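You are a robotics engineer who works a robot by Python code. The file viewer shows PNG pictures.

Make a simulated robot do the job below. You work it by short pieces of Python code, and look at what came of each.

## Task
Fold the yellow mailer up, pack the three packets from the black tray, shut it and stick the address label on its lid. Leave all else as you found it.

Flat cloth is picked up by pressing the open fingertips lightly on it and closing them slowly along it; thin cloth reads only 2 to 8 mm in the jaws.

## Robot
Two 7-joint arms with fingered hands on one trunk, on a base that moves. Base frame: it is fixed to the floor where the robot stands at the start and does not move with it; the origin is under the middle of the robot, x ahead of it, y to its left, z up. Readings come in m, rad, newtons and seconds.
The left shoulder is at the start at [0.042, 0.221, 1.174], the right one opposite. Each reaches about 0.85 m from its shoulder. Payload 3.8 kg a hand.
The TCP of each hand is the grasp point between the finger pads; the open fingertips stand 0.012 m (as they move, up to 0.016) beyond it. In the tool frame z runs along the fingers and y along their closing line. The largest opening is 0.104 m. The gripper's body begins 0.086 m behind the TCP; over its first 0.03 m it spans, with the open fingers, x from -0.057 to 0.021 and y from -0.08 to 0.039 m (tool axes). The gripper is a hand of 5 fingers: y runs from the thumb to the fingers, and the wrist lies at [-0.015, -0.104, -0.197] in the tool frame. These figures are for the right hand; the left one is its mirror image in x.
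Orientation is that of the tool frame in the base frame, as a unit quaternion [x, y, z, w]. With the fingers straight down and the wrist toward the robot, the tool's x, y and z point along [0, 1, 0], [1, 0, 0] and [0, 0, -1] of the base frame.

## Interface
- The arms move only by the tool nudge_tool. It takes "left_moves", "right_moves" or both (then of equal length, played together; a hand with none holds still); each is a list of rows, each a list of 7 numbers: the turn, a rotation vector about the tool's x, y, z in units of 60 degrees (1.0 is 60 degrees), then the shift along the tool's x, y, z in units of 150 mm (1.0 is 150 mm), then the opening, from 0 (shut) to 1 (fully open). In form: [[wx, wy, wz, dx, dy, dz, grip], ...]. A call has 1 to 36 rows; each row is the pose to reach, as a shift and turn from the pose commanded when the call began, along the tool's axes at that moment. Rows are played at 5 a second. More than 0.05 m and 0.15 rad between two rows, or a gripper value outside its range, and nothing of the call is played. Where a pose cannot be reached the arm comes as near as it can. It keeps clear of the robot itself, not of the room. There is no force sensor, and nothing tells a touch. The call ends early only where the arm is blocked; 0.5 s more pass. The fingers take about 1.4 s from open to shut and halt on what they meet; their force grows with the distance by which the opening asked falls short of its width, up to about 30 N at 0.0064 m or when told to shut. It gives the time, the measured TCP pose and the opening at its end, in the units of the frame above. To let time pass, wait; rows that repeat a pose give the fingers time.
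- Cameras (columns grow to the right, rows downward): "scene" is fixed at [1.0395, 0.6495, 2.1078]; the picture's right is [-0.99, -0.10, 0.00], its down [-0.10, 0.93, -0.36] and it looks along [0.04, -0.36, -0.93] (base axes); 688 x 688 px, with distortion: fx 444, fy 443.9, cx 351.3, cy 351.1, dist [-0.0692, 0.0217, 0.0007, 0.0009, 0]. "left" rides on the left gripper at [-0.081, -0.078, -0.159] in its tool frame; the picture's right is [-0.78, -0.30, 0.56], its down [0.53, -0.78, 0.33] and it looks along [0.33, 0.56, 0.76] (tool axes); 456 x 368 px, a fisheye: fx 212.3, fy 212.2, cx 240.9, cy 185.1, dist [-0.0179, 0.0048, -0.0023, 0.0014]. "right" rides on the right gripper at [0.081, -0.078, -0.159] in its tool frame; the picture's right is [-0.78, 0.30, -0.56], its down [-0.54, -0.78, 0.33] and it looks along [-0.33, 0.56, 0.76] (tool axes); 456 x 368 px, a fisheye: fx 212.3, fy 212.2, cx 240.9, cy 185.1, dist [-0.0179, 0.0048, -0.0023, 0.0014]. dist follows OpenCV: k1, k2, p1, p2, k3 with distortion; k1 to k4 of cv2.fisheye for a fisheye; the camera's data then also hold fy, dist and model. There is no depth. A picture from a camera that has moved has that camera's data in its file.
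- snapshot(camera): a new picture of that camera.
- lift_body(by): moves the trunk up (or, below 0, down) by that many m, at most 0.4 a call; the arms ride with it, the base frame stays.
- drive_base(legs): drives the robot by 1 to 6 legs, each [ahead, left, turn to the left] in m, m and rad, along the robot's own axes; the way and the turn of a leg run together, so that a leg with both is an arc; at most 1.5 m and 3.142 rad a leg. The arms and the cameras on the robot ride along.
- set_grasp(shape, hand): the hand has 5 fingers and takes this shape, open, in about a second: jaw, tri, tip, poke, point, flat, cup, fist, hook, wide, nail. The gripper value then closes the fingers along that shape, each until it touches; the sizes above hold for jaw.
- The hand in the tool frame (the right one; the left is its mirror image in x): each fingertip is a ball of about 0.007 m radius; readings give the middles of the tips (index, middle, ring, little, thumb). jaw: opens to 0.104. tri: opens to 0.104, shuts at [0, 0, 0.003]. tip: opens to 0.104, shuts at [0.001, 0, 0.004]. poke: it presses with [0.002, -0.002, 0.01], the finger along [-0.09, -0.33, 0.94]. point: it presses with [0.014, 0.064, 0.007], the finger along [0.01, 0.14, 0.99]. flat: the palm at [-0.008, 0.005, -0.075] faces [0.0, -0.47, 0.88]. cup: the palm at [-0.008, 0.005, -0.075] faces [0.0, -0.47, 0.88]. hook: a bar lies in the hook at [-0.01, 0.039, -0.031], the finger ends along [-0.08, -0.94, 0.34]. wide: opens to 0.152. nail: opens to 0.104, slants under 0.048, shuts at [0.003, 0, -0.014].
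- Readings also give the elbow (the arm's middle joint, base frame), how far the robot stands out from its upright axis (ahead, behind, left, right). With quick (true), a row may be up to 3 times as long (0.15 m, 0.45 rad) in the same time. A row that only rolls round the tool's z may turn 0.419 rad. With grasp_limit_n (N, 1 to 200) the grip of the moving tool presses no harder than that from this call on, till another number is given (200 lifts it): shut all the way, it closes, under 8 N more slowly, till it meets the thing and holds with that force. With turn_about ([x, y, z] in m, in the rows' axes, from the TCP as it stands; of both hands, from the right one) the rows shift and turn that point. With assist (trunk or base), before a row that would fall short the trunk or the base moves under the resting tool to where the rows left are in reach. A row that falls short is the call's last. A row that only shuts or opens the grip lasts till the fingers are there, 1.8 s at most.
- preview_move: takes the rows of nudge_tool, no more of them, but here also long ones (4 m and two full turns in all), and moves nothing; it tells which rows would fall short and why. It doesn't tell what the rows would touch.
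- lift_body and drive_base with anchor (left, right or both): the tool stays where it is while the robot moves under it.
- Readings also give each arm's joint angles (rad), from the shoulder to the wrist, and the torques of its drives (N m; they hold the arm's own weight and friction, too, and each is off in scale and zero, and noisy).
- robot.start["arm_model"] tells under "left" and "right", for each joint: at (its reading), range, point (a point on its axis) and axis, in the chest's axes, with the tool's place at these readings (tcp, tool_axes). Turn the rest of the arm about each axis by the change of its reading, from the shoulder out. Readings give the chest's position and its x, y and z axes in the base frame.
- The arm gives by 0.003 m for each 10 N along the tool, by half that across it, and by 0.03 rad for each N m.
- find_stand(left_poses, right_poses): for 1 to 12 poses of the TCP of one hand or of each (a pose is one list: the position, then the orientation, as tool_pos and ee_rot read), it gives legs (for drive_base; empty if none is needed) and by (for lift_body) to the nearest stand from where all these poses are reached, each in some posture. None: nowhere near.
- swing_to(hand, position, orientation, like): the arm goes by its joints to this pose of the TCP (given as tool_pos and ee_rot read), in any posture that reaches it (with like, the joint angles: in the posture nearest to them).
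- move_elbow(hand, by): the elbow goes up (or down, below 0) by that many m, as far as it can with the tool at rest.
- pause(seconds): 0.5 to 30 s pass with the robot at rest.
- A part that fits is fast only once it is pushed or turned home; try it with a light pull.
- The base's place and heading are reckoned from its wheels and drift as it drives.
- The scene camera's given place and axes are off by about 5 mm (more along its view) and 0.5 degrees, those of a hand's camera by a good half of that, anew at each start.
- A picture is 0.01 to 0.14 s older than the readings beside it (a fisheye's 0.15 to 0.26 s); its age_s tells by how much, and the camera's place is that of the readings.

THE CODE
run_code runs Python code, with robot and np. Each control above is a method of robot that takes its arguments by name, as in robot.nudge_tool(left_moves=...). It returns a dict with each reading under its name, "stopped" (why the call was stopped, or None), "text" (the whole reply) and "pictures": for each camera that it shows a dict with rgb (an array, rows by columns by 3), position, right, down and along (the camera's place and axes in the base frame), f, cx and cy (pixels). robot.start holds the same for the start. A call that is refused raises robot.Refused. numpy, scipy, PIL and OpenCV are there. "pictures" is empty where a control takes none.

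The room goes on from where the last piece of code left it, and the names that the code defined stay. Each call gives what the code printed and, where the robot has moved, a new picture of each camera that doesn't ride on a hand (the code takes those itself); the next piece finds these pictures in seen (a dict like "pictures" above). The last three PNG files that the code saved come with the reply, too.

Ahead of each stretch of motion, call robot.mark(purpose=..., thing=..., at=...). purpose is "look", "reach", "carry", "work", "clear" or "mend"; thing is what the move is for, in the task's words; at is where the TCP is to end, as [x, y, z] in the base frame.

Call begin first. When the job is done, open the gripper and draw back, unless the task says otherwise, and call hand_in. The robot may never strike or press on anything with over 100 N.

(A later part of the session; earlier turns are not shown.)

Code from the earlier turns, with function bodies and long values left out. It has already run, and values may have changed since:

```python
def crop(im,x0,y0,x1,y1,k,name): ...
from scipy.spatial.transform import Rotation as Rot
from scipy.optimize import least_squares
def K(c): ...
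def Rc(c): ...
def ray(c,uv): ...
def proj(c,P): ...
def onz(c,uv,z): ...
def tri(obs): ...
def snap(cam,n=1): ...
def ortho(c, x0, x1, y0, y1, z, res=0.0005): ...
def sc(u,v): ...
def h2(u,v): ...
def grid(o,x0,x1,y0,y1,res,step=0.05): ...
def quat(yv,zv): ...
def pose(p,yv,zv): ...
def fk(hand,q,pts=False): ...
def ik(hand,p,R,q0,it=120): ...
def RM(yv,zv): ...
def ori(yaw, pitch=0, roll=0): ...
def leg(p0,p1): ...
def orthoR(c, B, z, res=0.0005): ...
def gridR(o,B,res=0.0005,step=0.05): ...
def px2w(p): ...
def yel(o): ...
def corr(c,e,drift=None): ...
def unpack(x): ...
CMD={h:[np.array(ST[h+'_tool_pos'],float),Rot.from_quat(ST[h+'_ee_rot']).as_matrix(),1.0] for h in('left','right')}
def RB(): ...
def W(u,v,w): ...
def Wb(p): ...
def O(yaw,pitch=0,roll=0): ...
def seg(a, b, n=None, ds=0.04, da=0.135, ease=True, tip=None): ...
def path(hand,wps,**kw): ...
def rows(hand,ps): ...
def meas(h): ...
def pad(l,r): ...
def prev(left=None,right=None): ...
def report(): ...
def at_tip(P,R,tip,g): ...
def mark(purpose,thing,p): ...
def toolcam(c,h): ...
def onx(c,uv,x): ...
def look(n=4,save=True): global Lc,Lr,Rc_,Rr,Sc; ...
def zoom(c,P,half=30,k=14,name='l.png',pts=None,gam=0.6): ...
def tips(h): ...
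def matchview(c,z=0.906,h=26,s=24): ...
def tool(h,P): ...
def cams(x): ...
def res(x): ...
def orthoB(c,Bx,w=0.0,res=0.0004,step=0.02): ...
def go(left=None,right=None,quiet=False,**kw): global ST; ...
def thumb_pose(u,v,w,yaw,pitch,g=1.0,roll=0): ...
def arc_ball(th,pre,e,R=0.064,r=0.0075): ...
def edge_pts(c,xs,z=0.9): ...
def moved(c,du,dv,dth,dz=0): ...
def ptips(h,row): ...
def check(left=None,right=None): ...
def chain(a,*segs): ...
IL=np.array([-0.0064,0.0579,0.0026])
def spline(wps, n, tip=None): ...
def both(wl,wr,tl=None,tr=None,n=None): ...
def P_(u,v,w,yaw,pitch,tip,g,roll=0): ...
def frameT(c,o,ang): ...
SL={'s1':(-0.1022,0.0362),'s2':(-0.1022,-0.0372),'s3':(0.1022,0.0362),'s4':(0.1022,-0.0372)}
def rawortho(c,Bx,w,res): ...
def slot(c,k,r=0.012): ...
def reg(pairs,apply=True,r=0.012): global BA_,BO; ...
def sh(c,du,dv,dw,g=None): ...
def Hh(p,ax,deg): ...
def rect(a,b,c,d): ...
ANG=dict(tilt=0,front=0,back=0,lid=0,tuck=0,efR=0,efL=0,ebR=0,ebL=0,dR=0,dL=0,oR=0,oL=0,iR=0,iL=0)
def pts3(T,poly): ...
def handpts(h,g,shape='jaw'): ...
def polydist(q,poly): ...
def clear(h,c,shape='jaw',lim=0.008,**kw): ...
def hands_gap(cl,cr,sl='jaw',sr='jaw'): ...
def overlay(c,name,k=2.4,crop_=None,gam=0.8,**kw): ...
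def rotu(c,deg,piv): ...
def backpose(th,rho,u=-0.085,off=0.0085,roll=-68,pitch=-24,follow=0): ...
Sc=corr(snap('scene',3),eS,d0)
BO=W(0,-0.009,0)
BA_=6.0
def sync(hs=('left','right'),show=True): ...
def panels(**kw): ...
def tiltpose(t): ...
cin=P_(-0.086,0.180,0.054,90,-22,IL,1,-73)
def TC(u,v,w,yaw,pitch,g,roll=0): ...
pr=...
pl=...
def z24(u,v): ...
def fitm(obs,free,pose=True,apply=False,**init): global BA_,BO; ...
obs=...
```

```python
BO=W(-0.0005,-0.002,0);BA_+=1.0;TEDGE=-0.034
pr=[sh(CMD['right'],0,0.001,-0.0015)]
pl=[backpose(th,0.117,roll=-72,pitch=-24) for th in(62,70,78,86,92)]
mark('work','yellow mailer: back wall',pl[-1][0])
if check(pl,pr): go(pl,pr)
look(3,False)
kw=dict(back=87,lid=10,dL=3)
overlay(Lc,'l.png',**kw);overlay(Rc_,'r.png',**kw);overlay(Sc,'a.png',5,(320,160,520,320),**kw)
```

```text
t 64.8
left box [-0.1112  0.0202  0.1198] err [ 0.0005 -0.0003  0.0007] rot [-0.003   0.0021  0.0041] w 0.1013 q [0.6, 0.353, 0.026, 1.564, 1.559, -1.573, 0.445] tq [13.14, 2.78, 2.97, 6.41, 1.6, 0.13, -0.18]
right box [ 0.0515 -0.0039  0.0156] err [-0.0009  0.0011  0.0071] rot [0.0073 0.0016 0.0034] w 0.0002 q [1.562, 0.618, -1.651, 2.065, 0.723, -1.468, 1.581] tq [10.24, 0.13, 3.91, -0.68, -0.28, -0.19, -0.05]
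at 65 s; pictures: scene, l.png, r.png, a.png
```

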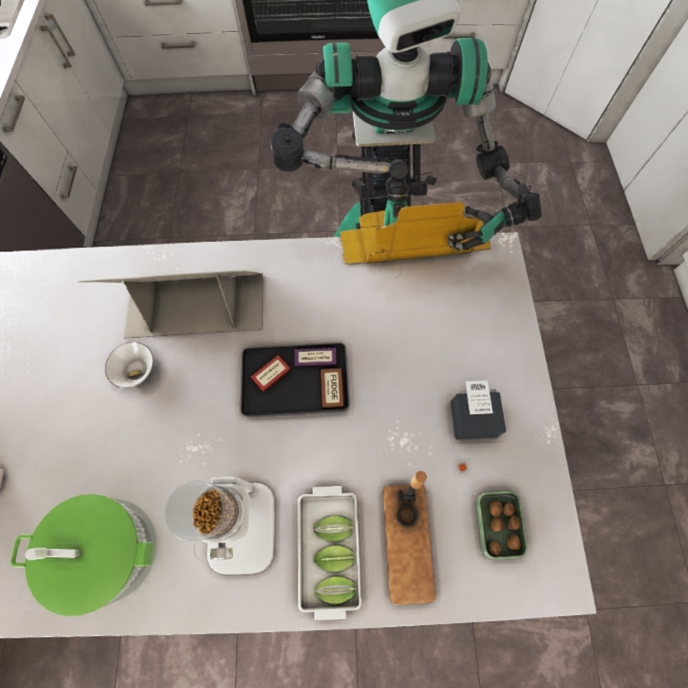

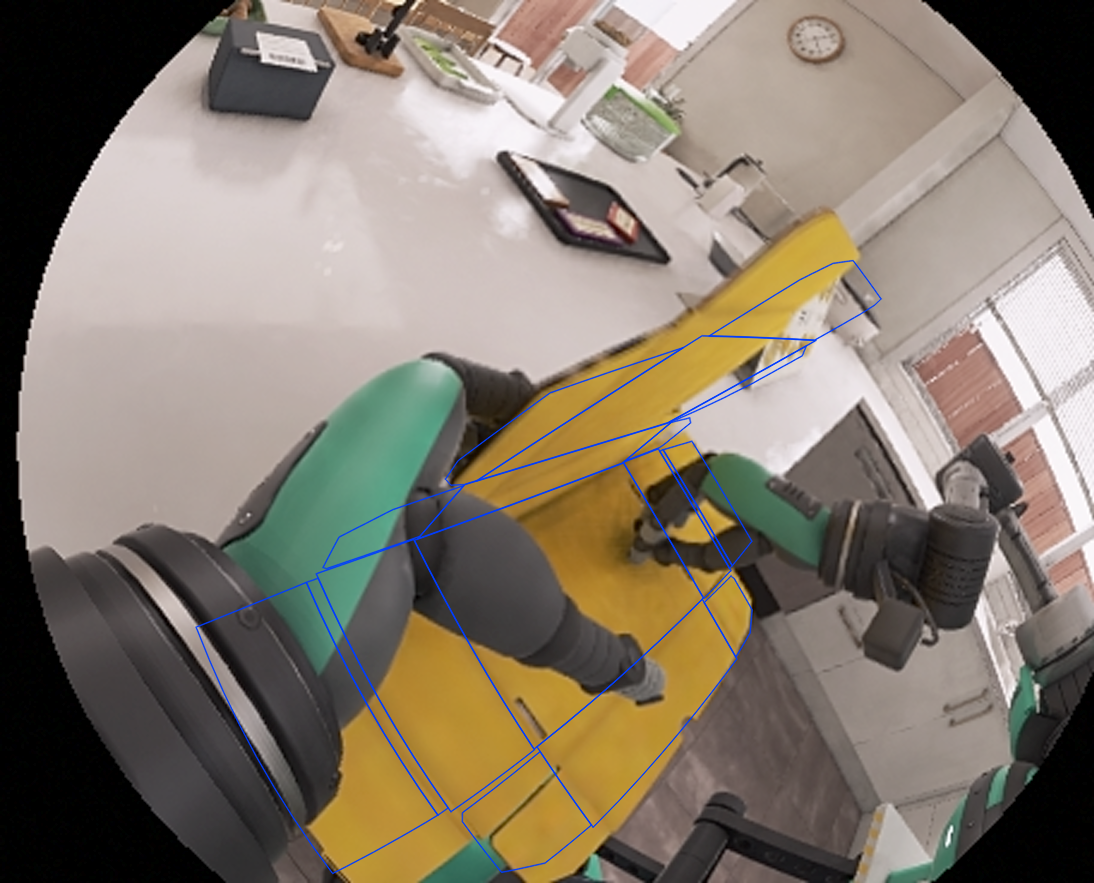

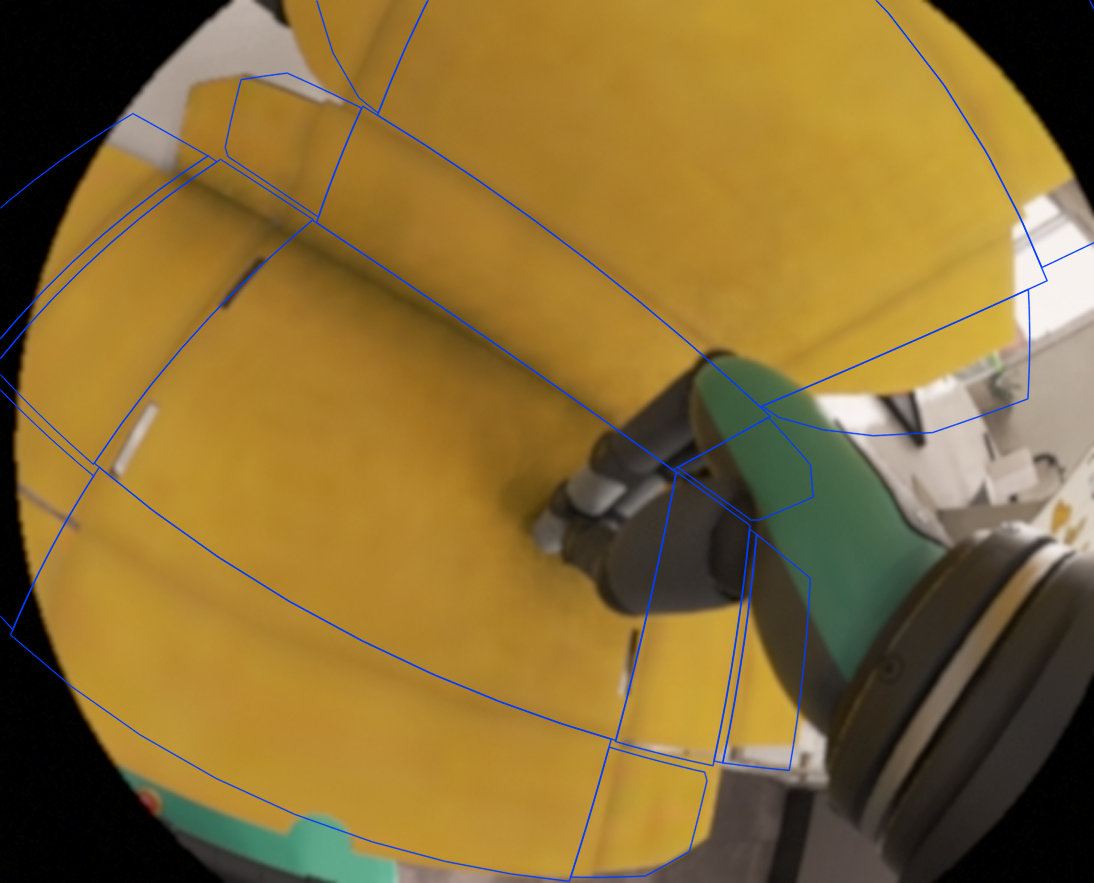

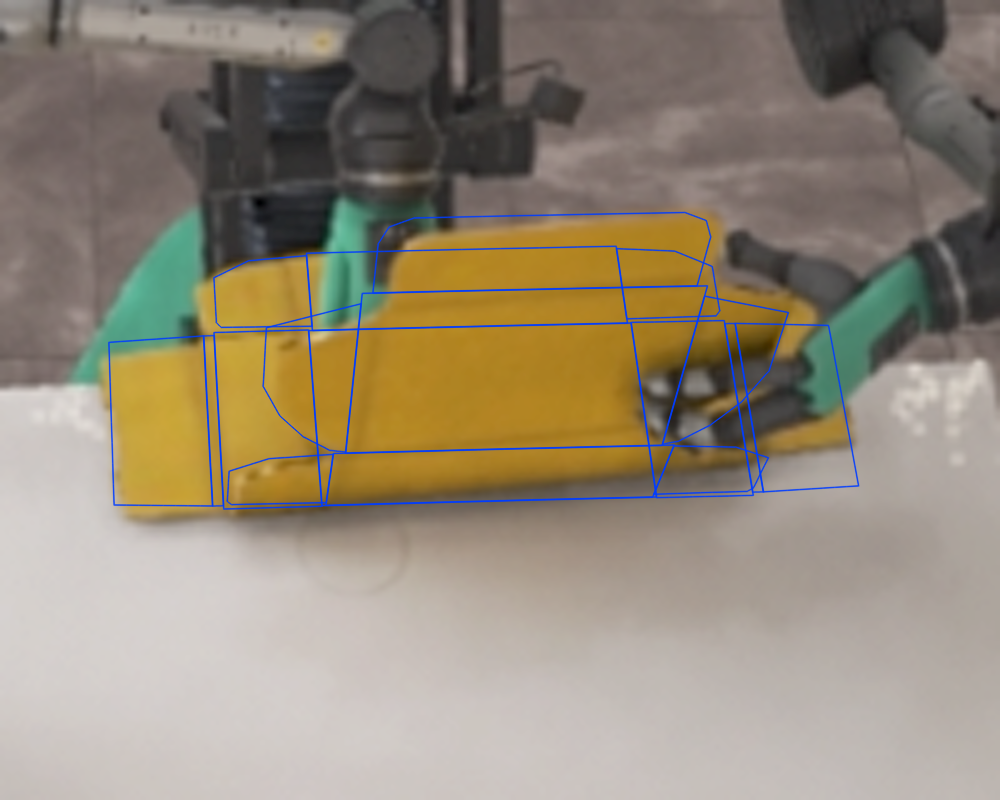

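```python
def z5(u,v,x0=320,y0=160,k=5): return np.array([x0+(u+.5)/k-.5,y0+(v+.5)/k-.5])
obs=[(Rc_,'base',SL['s1'],z24(243,283)),(Rc_,'base',SL['s2'],z24(137,440)),(Rc_,'base',SL['s4'],z24(629,662)),(Rc_,'lid',(-.1,.131),z24(338,104)),(Rc_,'front',(0,-.1235),z24(322,815)),(Rc_,'dR',(.151,.24),z24(1014,343)),(Rc_,'lid',(.098,.258),z24(1012,226)),(Rc_,'ebL',(-.169,.1135),z24(192,85)),(Rc_,'efR',(.169,-.1145),z24(710,836)),
(Lc,'base',SL['s2'],z24(531,718)),(Lc,'front',(-.106,-.0705),z24(558,768)),(Lc,'tuck',(-.083,.317),z24(828,210)),(Sc,'iR',(.241,.063),z5(123,520)),(Sc,'iL',(-.241,.063),z5(855,442)),(Sc,'iR',(.241,-.064),z5(103,358))]
a=fitm(obs,['tilt','back','lid','front'],back=80,lid=8);print(Wb(tips('right')),Wb(tips('left')))
```

```text
du,dv mm, turn [-1.1 -7.5  5.3] {'tilt': np.float64(3.0), 'back': np.float64(82.8), 'lid': np.float64(2.7), 'front': np.float64(6.4)} res [1.1 0.6 0.6 0.7 3.2 1.4 1.5 1.4 1.5 0.9 0.9 0.9 0.7 1.4 0.8]
[[ 0.0456 -0.0037  0.013 ]
 [ 0.061  -0.0017  0.0119]
 [ 0.0779 -0.0017  0.0147]
 [ 0.0947  0.0008  0.0271]
 [ 0.0531 -0.0019  0.0157]] [[-0.0848  0.0672  0.1174]
 [-0.0882  0.0727  0.0997]
 [-0.0963  0.0752  0.0853]
 [-0.1194  0.0801  0.077 ]
 [-0.1322 -0.035   0.1275]]
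at 65 s; pictures: none, as the robot has not moved
```

```python
pl=[backpose(th,0.117,roll=-72,pitch=-24) for th in(84,74,64,58)]
BO=W(-0.0011,-0.0075,0);BA_+=5.3;TEDGE=-0.0265
pr=[CMD['right']]*2+[sh(CMD['right'],0,0,0.006),sh(CMD['right'],0,0.002,0.014)]
mark('mend','yellow mailer: back wall',pl[-1][0])
if check(pl,pr): go(pl,pr)
look(3,False)
kw=dict(back=72,lid=0,dL=0)
overlay(Lc,'l.png',**kw);overlay(Rc_,'r.png',**kw);overlay(Sc,'a.png',5,(320,160,520,320),**kw)
```

```text
t 66.4
left box [-0.1019  0.103   0.0956] err [-0.0005  0.0003 -0.001 ] rot [-0.002   0.0003 -0.0048] w 0.1017 q [0.815, 0.304, -0.049, 1.173, 1.524, -1.557, 0.257] tq [14.24, 2.81, 3.07, 6.72, 1.1, 0.41, -0.03]
right box [0.0529 0.0004 0.0231] err [-0.0006  0.0007  0.0006] rot [ 0.0005 -0.004   0.0013] w 0.0002 q [1.573, 0.62, -1.634, 2.063, 0.745, -1.482, 1.566] tq [14.76, -0.85, 7.02, 0.66, -0.76, 0.02, -0.02]
at 66 s; pictures: scene, l.png, r.png, a.png
```

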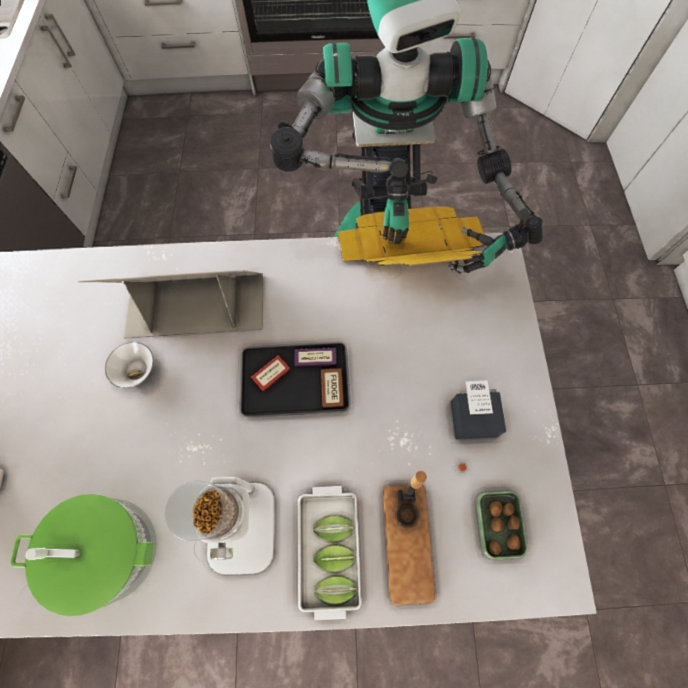

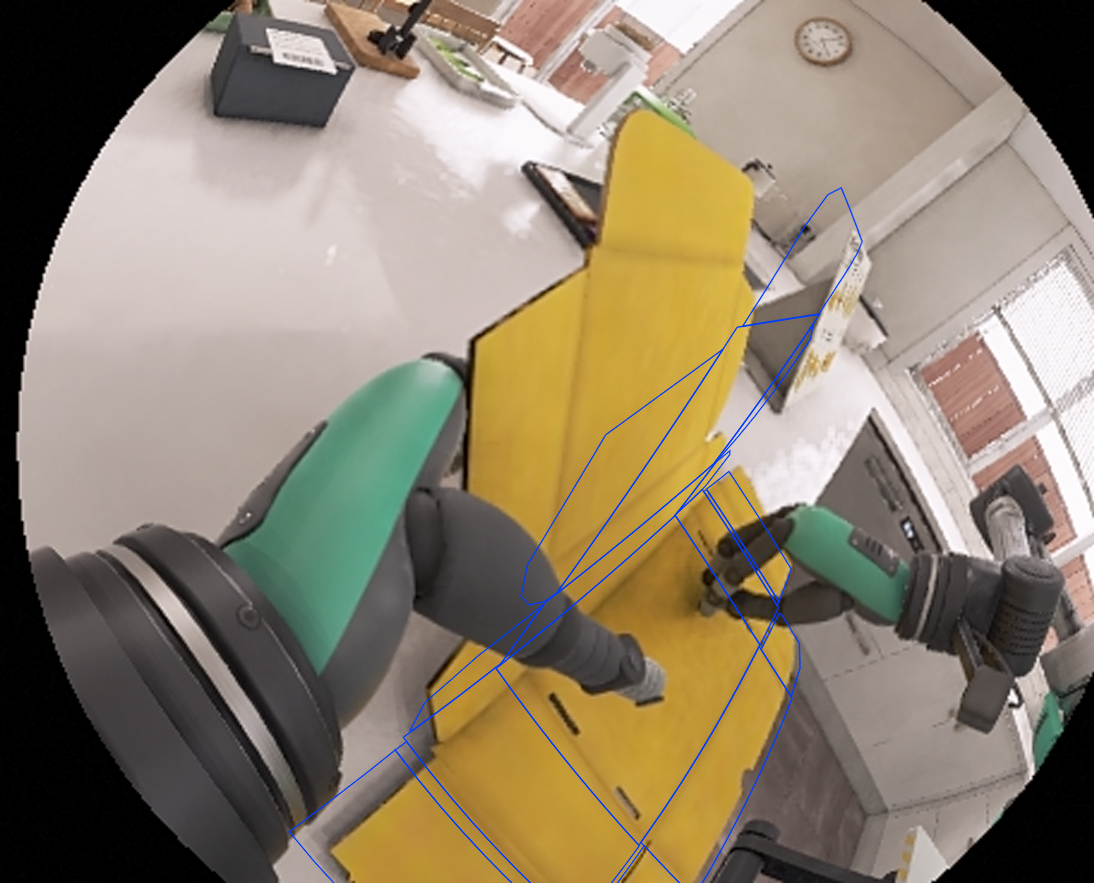

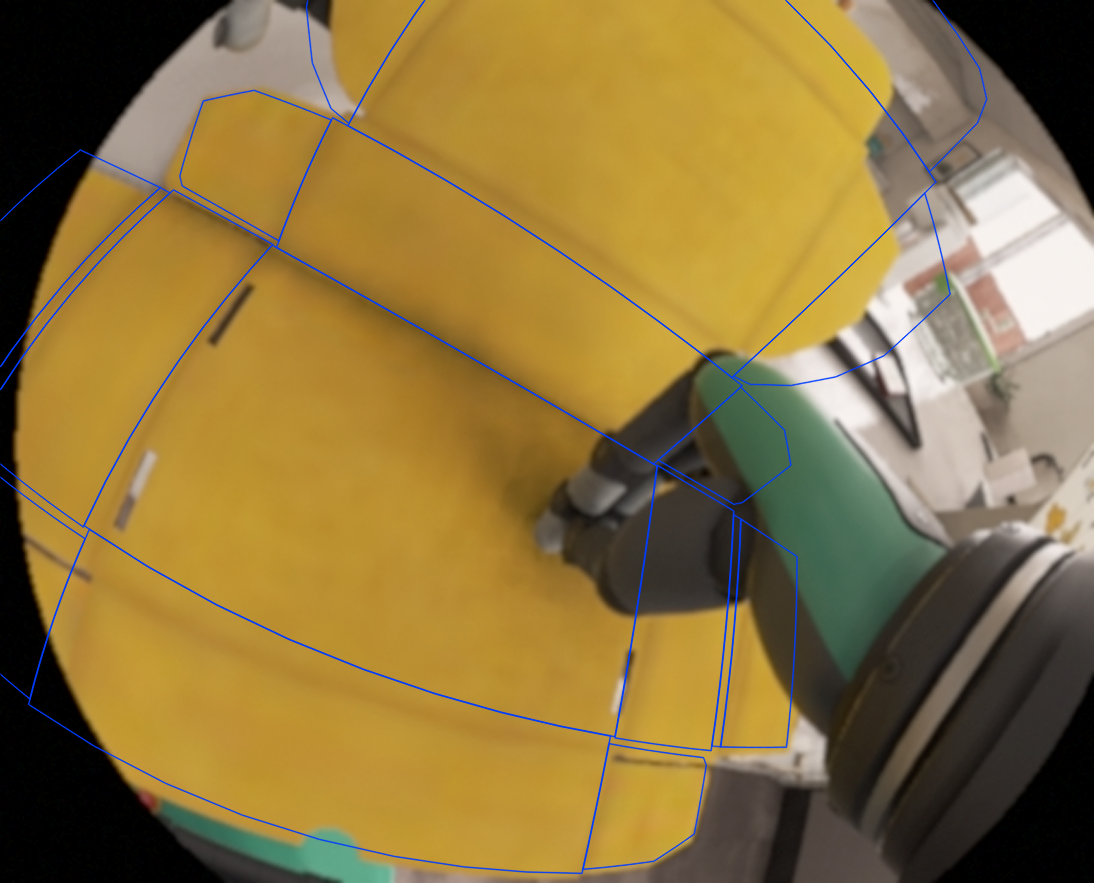

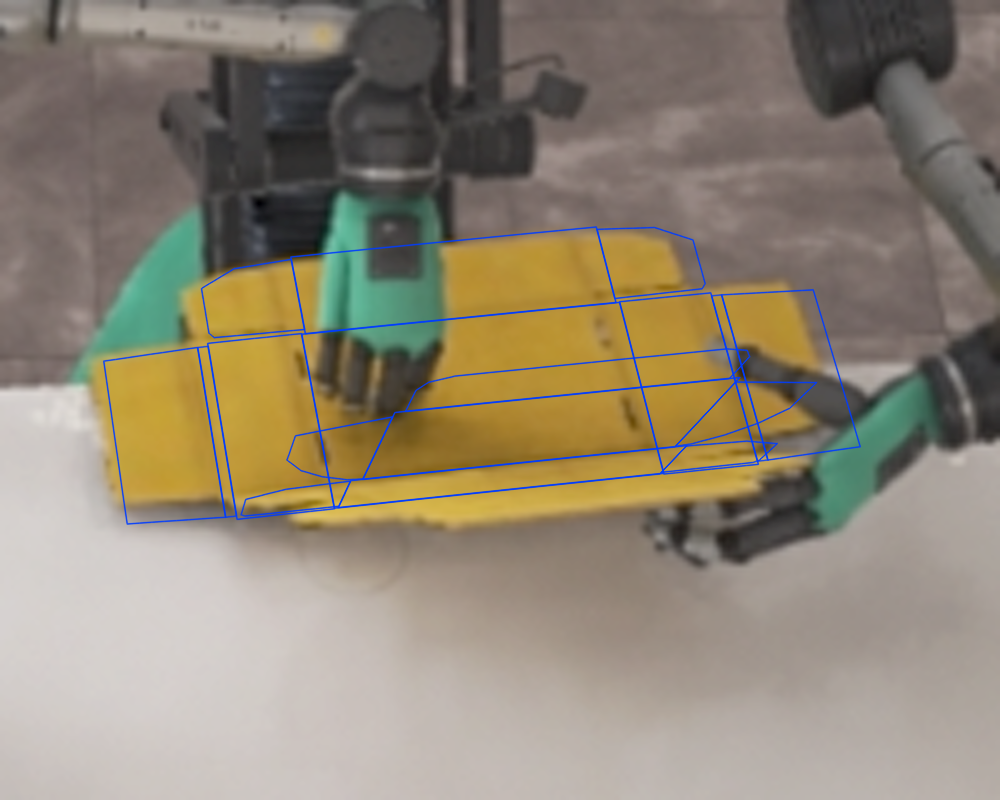

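```python
obs=[(Rc_,'base',SL['s1'],z24(231,315)),(Rc_,'base',SL['s2'],z24(136,490)),(Rc_,'base',SL['s4'],z24(623,682)),(Rc_,'lid',(-.1,.131),z24(362,115)),(Rc_,'front',(0,-.1235),z24(332,829)),(Rc_,'dR',(.151,.24),z24(898,246)),(Rc_,'lid',(.098,.258),z24(863,155)),(Rc_,'efR',(.169,-.1145),z24(697,836)),(Rc_,'front',(.106,-.0705),z24(614,758)),(Rc_,'front',(-.106,-.0705),z24(90,578)),
(Lc,'base',SL['s2'],z24(628,803)),(Lc,'base',SL['s1'],z24(565,714)),(Lc,'dL',(-.151,.24),z24(471,343)),(Lc,'lid',(-.098,.258),z24(587,265)),(Lc,'iL',(-.241,.063),z24(332,850)),(Lc,'lid',(.1,.131),z24(709,438)),(Lc,'iR',(.241,.063),z24(737,466)),(Lc,'ebL',(-.169,.1135),z24(428,690)),
(Sc,'iR',(.241,.063),z5(112,503)),(Sc,'iR',(.241,-.064),z5(90,357)),(Sc,'iL',(-.241,-.064),z5(785,281))]
a=fitm(obs,['tilt','back','lid','front','dL'],back=45,lid=0,tilt=10);print(Wb(tips('right')),Wb(tips('left')))
```

```text
du,dv mm, turn [ 5.3 -8.9  1.5] {'tilt': np.float64(8.1), 'back': np.float64(39.0), 'lid': np.float64(5.1), 'front': np.float64(2.2), 'dL': np.float64(0.7)} res [1.5 0.3 0.7 0.4 2.9 3.3 4.4 3.8 2.7 1.9 2.6 2.7 3.2 0.7 5.7 3.6 1.6 0.9 1.9 1.5 2.2]
[[0.0466 0.0003 0.0197]
 [0.0627 0.0029 0.02  ]
 [0.0795 0.     0.0223]
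 [0.0963 0.0009 0.0348]
 [0.0552 0.0031 0.0232]] [[-0.0704  0.1516  0.0929]
 [-0.0737  0.1529  0.0756]
 [-0.0815  0.1562  0.0612]
 [-0.1039  0.1635  0.0528]
 [-0.1284  0.0501  0.1032]]
at 66 s; pictures: none, as the robot has not moved
```

```python
BO=W(0.0053,-0.0089,0);BA_+=1.5;print(BO,BA_)
OLD=(BO.copy(),BA_)
c_r1=[TC(0.02,0.02,0.028,88,4,0),TC(-0.052,0.048,0.022,85,6,0)]
c_l1=backpose(33,0.118,roll=-73,pitch=-22)
BO=np.array([0.924,-0.2125,0.9]);BA_=7.0;TEDGE=-0.046
print('old centre in new frame',Wb(OLD[0]))
c_r2=TC(-0.055,0.066,0.0155,91,6,0)
c_l2=backpose(35,0.116,roll=-73,pitch=-22)
pl,pr=both([c_l1,c_l2],c_r1+[c_r2],IL,None,n=10)
print([hands_gap(a,b) for a,b in zip(pl,pr)],clear('left',c_l2,back=39),clear('right',c_r2,back=39))
print(check(pl,pr))
TC0=np.array([0,-0.003,0.003])
for yaw,pit in[(120,50),(135,50),(110,55),(150,45)]:
    hr=P_(-0.025,0.003,0.007,yaw,pit,TC0,0)
    print(yaw,pit,clear('right',hr,back=137,lid=5,lim=0.02))
    print([hands_gap(backpose(th,0.112,roll=-72,follow=max(0,th-90)*0.65),hr) for th in(90,110,135)],check(None,pr+spline([pr[-1],hr],None)))
for th in(90,110,125,137): print(th,clear('left',backpose(th,0.112,roll=-72,follow=max(0,th-90)*0.65),back=th))
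print(check(pl+[backpose(th,0.112,roll=-72,follow=max(0,th-90)*0.65) for th in range(45,140,9)],None))
```

```text
[ 0.9286 -0.2403  0.9   ] 13.8
old centre in new frame [ 0.0012 -0.0281  0.    ]
['thumb-cam 145', 'thumb-index 136', 'thumb-index 119', 'thumb-index 101', 'thumb-index 80', 'thumb-index 63', 'thumb-index 52', 'thumb-index 51', 'thumb-index 51', 'thumb-index 51'] ['index-lid(out) 5', 'index-dL(out) -8'] ['index-base(in) 5', 'middle-base(in) 4', 'thumb-base(in) 3', 'index-back(in) -2', 'middle-back(in) -3', 'ring-back(in) -0', 'thumb-back(in) 6', 'thumb-table 4']
True
120 50 ['index-base(in) 6', 'little-base(in) 20', 'middle-base(in) 5', 'ring-base(in) 8', 'thumb-base(in) -6', 'cuff-front(in) 15', 'little-back(in) 2', 'middle-back(in) 1', 'ring-back(in) -2', 'index-lid(in) -6', 'little-lid(out) -9', 'middle-lid(in) -8', 'palm-lid(in) -15', 'ring-lid(in) -9', 'thumb-table -4']
['middle-middle 93', 'middle-middle 73', 'index-index 55'] True
135 50 ['cuff-base(in) 20', 'index-base(in) 6', 'little-base(in) 20', 'middle-base(in) 5', 'ring-base(in) 8', 'thumb-base(in) -6', 'cuff-front(in) 15', 'little-back(in) -9', 'middle-back(in) -0', 'ring-back(in) -7', 'index-lid(in) -9', 'little-lid(in) -7', 'middle-lid(out) -9', 'palm-lid(in) -16', 'ring-lid(out) -8', 'cuff-efR(in) 13', 'palm-dR(in) 14', 'thumb-table -4']
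['middle-middle 90', 'middle-middle 71', 'middle-index 59'] True
110 55 ['index-base(in) 6', 'little-base(in) 19', 'middle-base(in) 6', 'ring-base(in) 9', 'thumb-base(in) -6', 'cuff-front(in) 3', 'thumb-front(in) 18', 'little-back(in) 12', 'middle-back(in) 5', 'ring-back(in) 5', 'index-lid(in) 2', 'little-lid(in) -3', 'middle-lid(in) -9', 'palm-lid(in) -4', 'ring-lid(in) -8', 'thumb-table -4']
['middle-middle 98', 'middle-middle 77', 'index-index 55'] True
150 45 ['index-base(in) 5', 'middle-base(in) 4', 'ring-base(in) 8', 'thumb-base(in) -5', 'little-back(in) -8', 'middle-back(in) -3', 'ring-back(in) -9', 'cuff-lid(in) -10', 'index-lid(in) -10', 'little-lid(out) 4', 'middle-lid(in) -8', 'palm-lid(in) -18', 'ring-lid(out) -3', 'thumb-lid(in) 10', 'cuff-dR(in) -10', 'palm-dR(in) -7', 'thumb-table -4']
['middle-middle 83', 'middle-middle 64', 'middle-middle 53'] True
90 ['index-lid(out) 1', 'middle-lid(out) 1', 'ring-lid(out) 3', 'index-dL(out) 2', 'middle-dL(out) 5', 'ring-dL(out) 3']
110 ['index-lid(out) 1', 'middle-lid(out) -2', 'ring-lid(out) -1', 'little-ebL(out) 7', 'index-dL(out) 2', 'little-dL(out) 5', 'middle-dL(out) 3', 'ring-dL(out) -1']
125 ['index-lid(out) 0', 'middle-lid(out) -3', 'ring-lid(out) -4', 'little-ebL(out) 4', 'index-dL(out) 2', 'little-dL(out) 1', 'middle-dL(out) 2', 'ring-dL(out) -4']
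137 ['little-back(out) 7', 'index-lid(out) 0', 'middle-lid(out) -5', 'ring-lid(out) -7', 'little-ebL(out) 2', 'index-dL(out) 2', 'little-dL(out) -1', 'middle-dL(out) 1', 'ring-dL(out) -6']
True
at 66 s; pictures: scene
```

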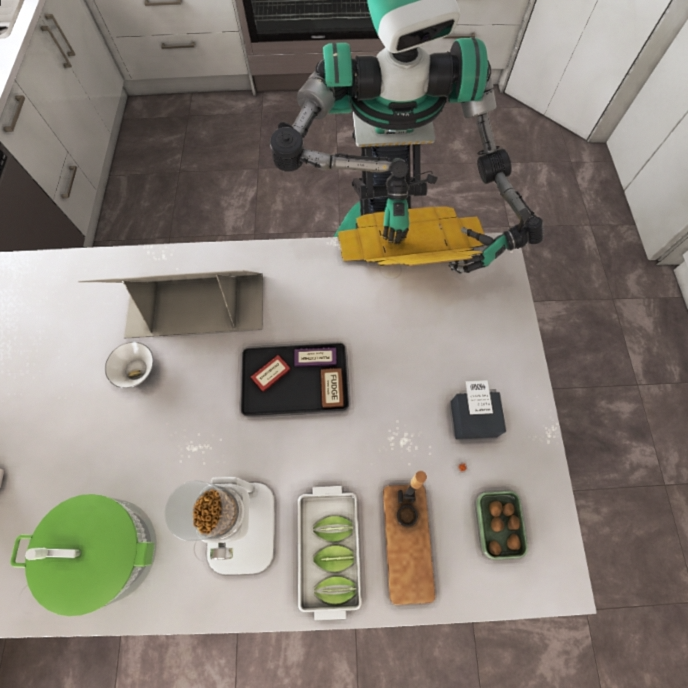

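```python
BO,BA_=OLD[0].copy(),OLD[1]
c_r1=[TC(0.015,0.022,0.028,88,4,0),TC(-0.045,0.050,0.020,86,6,0)]
c_l1=backpose(34,0.116,roll=-73,pitch=-22)
BO=np.array([0.919,-0.188,0.9]);BA_=7.0;TEDGE=-0.071
c_r2=TC(-0.047,0.064,0.0160,91,6,0)
c_l2=backpose(37,0.102,roll=-72,pitch=-22)
pl,pr=both([c_l1],c_r1,IL,None,n=5)
pl+=seg(pl[-1],c_l2,n=6,tip=IL);pr+=seg(pr[-1],c_r2,n=6)
print([hands_gap(a,b) for a,b in zip(pl,pr)],clear('left',c_l2,back=39))
mark('mend','yellow mailer',pr[-1][0])
if check(pl,pr): go(pl,pr)
look(3,False)
kw=dict(back=40,lid=3,dL=0)
overlay(Lc,'l.png',**kw);overlay(Rc_,'r.png',**kw);overlay(Sc,'a.png',5,(320,180,520,340),**kw)
```

```text
['thumb-palm 141', 'thumb-index 117', 'thumb-index 92', 'thumb-index 69', 'thumb-index 60', 'thumb-index 60', 'thumb-index 60', 'thumb-index 61', 'thumb-thumb 62', 'thumb-thumb 60', 'thumb-thumb 60'] ['index-lid(out) 1', 'index-dL(in) -10', 'little-table 6']
t 69.0
left box [-0.109   0.1025  0.0562] err [0.0009 0.0007 0.0002] rot [-0.007  -0.0032 -0.0055] w 0.103 q [1.026, 0.234, -0.087, 0.702, 1.475, -1.487, 0.0] tq [16.03, 1.15, 2.0, 7.38, 1.25, -0.14, -0.11]
right box [-0.047   0.064   0.0182] err [-0.      0.      0.0022] rot [ 0.0035 -0.0016  0.0026] w 0.0002 q [1.569, 0.225, -1.632, 1.477, 0.721, -1.304, 1.424] tq [14.9, -0.44, 5.97, -0.12, -0.77, 0.46, 0.07]
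at 69 s; pictures: scene, l.png, r.png, a.png
```

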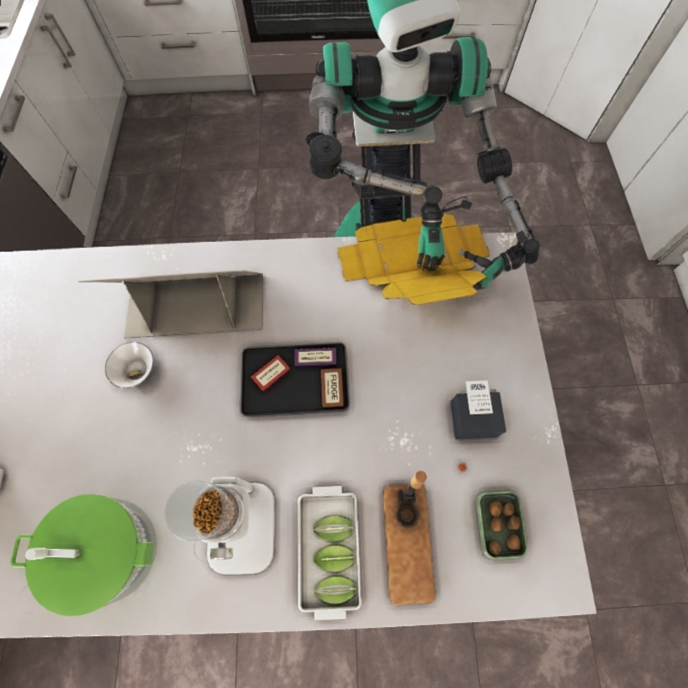

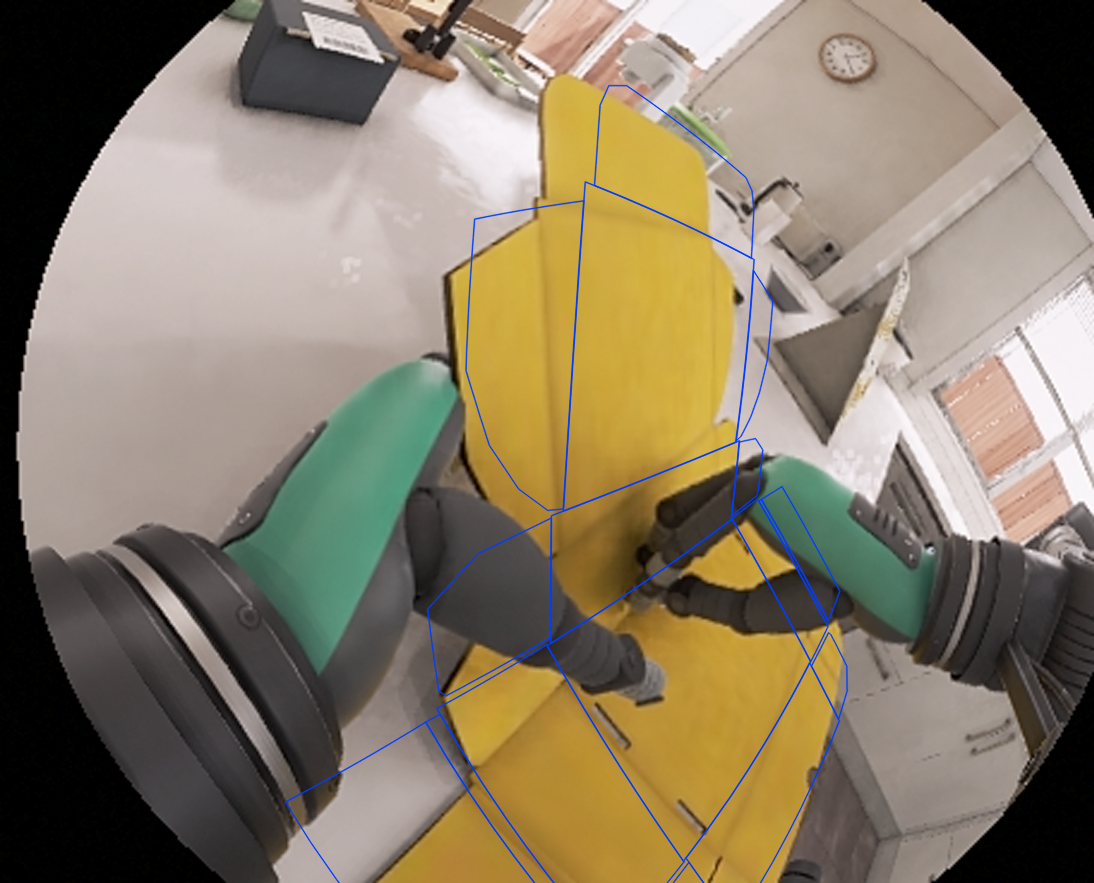

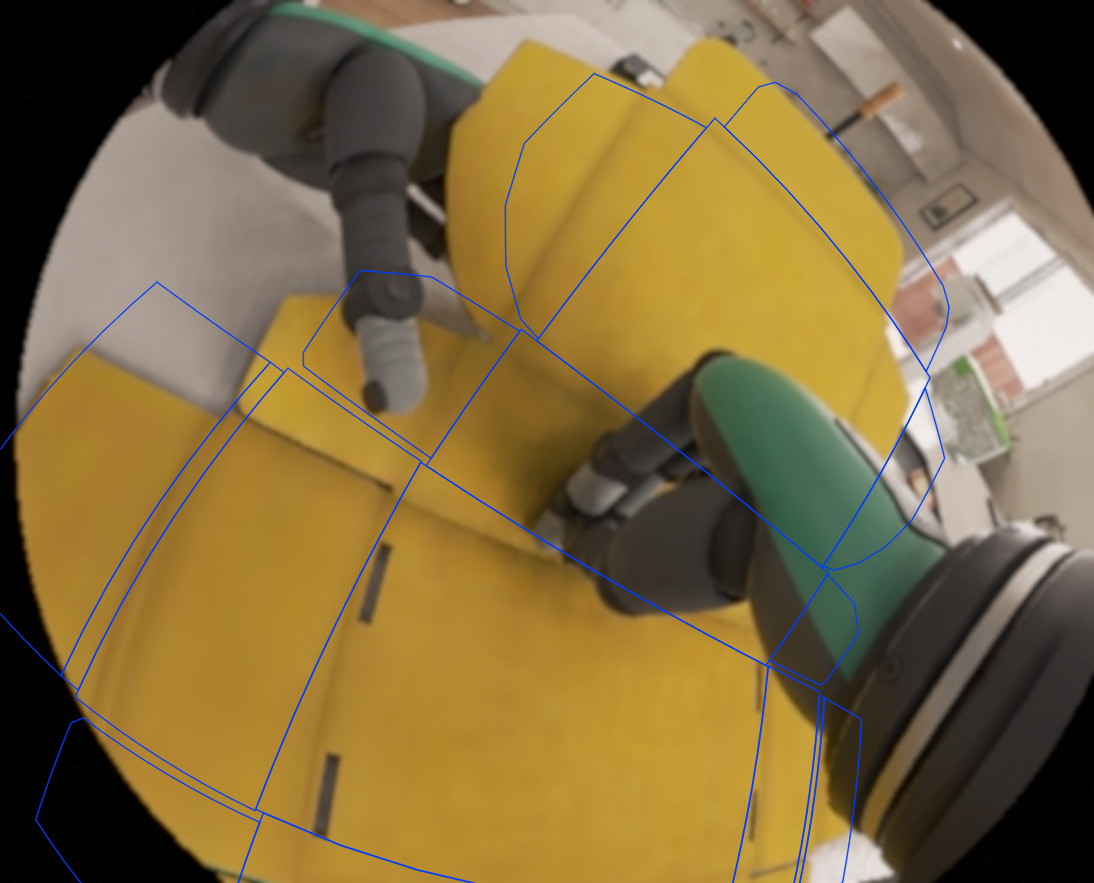

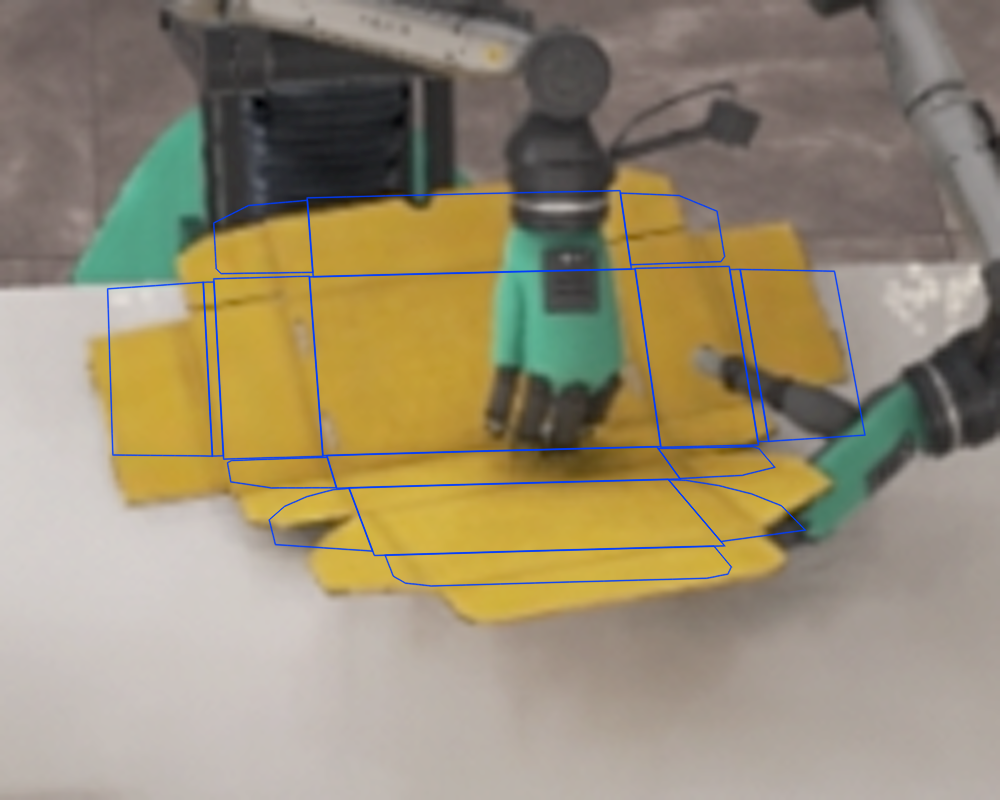

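```python
obs=[(Rc_,'base',SL['s1'],z24(375,583)),(Rc_,'base',SL['s2'],z24(327,795)),(Rc_,'base',SL['s3'],z24(759,688)),(Rc_,'base',SL['s4'],z24(753,815)),(Rc_,'lid',(-.1,.131),z24(488,338)),(Rc_,'dL',(-.151,.24),z24(527,41)),(Rc_,'iL',(-.241,.063),z24(82,347)),(Rc_,'back',(-.106,.0695),z24(392,489)),(Rc_,'ebL',(-.169,.1135),z24(287,296)),
(Lc,'base',SL['s2'],z24(691,816)),(Lc,'base',SL['s1'],z24(613,726)),(Lc,'dL',(-.151,.24),z24(449,274)),(Lc,'lid',(-.098,.258),z24(536,215)),(Lc,'ebL',(-.169,.1135),z24(444,693)),
(Sc,'iR',(.241,.063),z5(128,503,y0=180)),(Sc,'iR',(.241,-.064),z5(88,341,y0=180)),(Sc,'iL',(-.241,-.064),z5(793,222,y0=180)),(Sc,'iL',(-.241,.063),z5(843,380,y0=180)),(Sc,'dR',(.151,.24),z5(327,593,y0=180))]
a=fitm(obs,['tilt','back','lid','dL'],apply=True,back=35,lid=0,tilt=0);print(BO,BA_,Wb(tips('right')),Wb(tips('left')))
for yaw,pit in[(105,45),(100,50),(110,50)]:
    hr=P_(-0.04,-0.030,0.0105,yaw,pit,TC0,0)
    print(yaw,pit,clear('right',hr,back=134,lid=4,lim=0.012))
    print([hands_gap(backpose(th,0.105,roll=-72,follow=max(0,th-90)*0.75),hr) for th in(90,110,135)],check(None,spline([CMD['right'],hr],None)))
for th in(60,90,110,125,133): print(th,clear('left',backpose(th,0.108,roll=-72,follow=max(0,th-90)*0.8),back=th))
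```

```text
du,dv mm, turn [ 5.3 -0.1  9.8] {'tilt': np.float64(0.8), 'back': np.float64(35.6), 'lid': np.float64(3.7), 'dL': np.float64(11.2)} res [1.1 0.3 0.6 0.7 2.4 1.  1.5 1.7 2.5 1.2 1.3 1.7 0.5 1.1 0.9 0.4 0.5 3.  1.2]
[ 0.9243 -0.1874  0.9   ] 16.80726860265308 [[-0.0473  0.0714  0.0162]
 [-0.0311  0.0724  0.0155]
 [-0.0142  0.0707  0.0175]
 [ 0.0026  0.07    0.0301]
 [-0.0383  0.0747  0.0185]] [[-0.0614  0.1677  0.0539]
 [-0.0646  0.1692  0.0366]
 [-0.0722  0.1729  0.0222]
 [-0.0942  0.1813  0.0137]
 [-0.1241  0.069   0.0635]]
105 45 ['index-base(in) 8', 'middle-base(in) 8', 'ring-base(in) 11', 'thumb-base(in) -2', 'middle-lid(in) 5', 'palm-lid(in) 11', 'ring-lid(in) 7', 'thumb-table -0']
['thumb-index 83', 'thumb-index 73', 'index-middle 47'] True
100 50 ['index-base(in) 9', 'middle-base(in) 8', 'ring-base(in) 12', 'thumb-base(in) -2', 'thumb-front(in) 12', 'thumb-table -0']
['thumb-index 85', 'thumb-index 72', 'index-middle 51'] True
110 50 ['index-base(in) 9', 'middle-base(in) 8', 'ring-base(in) 12', 'thumb-base(in) -2', 'middle-lid(in) 12', 'ring-lid(in) 12', 'thumb-table -0']
['thumb-index 91', 'thumb-index 78', 'index-middle 50'] True
60 ['index-lid(out) -1', 'index-dL(out) -8']
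90 ['index-lid(out) 1', 'middle-lid(out) 1', 'ring-lid(out) 3', 'index-dL(out) 2', 'middle-dL(out) 5', 'ring-dL(out) 3']
110 ['ring-back(out) 7', 'index-lid(out) 1', 'middle-lid(out) -1', 'ring-lid(out) 1', 'little-ebL(out) 8', 'index-dL(out) 2', 'middle-dL(out) 4', 'ring-dL(out) 1']
125 ['ring-back(out) 6', 'index-lid(out) 1', 'middle-lid(out) -2', 'ring-lid(out) -1', 'little-ebL(out) 5', 'index-dL(out) 2', 'little-dL(out) 6', 'middle-dL(out) 3', 'ring-dL(out) -1']
133 ['ring-back(out) 5', 'index-lid(out) 0', 'middle-lid(out) -2', 'ring-lid(out) -2', 'little-ebL(out) 4', 'index-dL(out) 2', 'little-dL(out) 5', 'middle-dL(out) 3', 'ring-dL(out) -2']
at 69 s; pictures: scene
```

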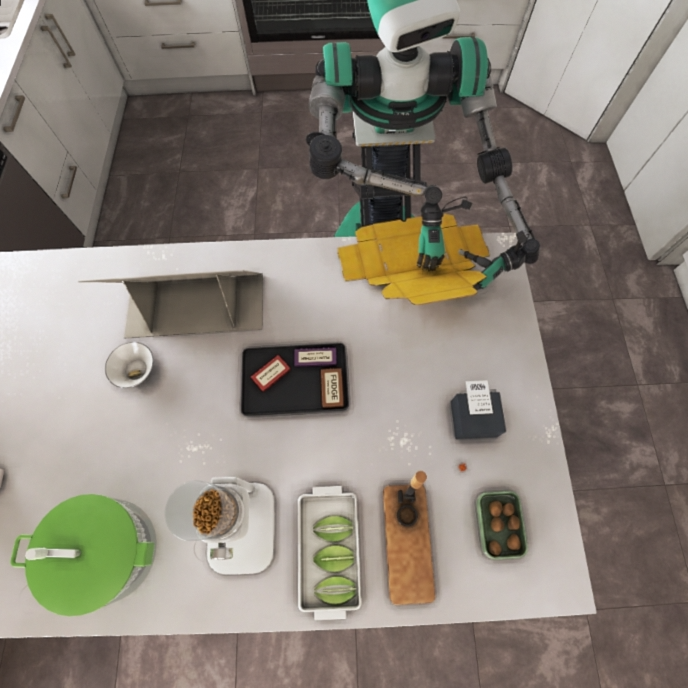

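```python
hr_up=P_(-0.045,-0.026,0.024,100,48,TC0,0);hr=P_(-0.045,-0.028,0.0068,100,48,TC0,0)
pr=spline([CMD['right'],P_(-0.043,0.03,0.03,92,22,TC0,0),hr_up],8,TC0)+seg(hr_up,hr,n=3)
bp=lambda th,u=-0.084,rho=0.108: backpose(th,rho,u=u,roll=-72,follow=max(0,th-90)*0.8)
pl=[CMD['left']]*11+[bp(th,u) for th,u in[(45,-0.068),(54,-0.076),(63,-0.081),(72,-0.084),(81,-0.084),(90,-0.084),(99,-0.084),(105,-0.084)]]
print([clear('right',c,back=36) for c in pr[:4]])
mark('work','yellow mailer: back wall',pl[-1][0])
if check(pl,pr): go(pl,pr)
look(3,False)
kw=dict(back=104,lid=4,dL=3)
overlay(Lc,'l.png',**kw);overlay(Rc_,'r.png',**kw);overlay(Sc,'a.png',5,(320,160,520,320),**kw)
```

```text
[['thumb-base(in) 8', 'index-back(in) 4', 'middle-back(in) 4'], [], [], []]
t 73.5
left box [-0.1105 -0.0017  0.0986] err [0.0001 0.0011 0.001 ] rot [-0.0004  0.0012  0.0046] w 0.1019 q [0.384, 0.321, 0.075, 1.789, 1.463, -1.339, 0.325] tq [10.47, 2.81, 1.98, 6.36, 1.32, 0.12, -0.09]
right box [-0.0462 -0.0262  0.0114] err [-0.0013  0.002   0.0004] rot [ 0.0004  0.0009 -0.0036] w 0.0002 q [1.415, 0.494, -1.997, 2.068, -0.471, -1.395, 1.911] tq [12.4, 0.38, 5.49, 1.99, -0.52, -0.33, -0.09]
at 74 s; pictures: scene, l.png, r.png, a.png
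```

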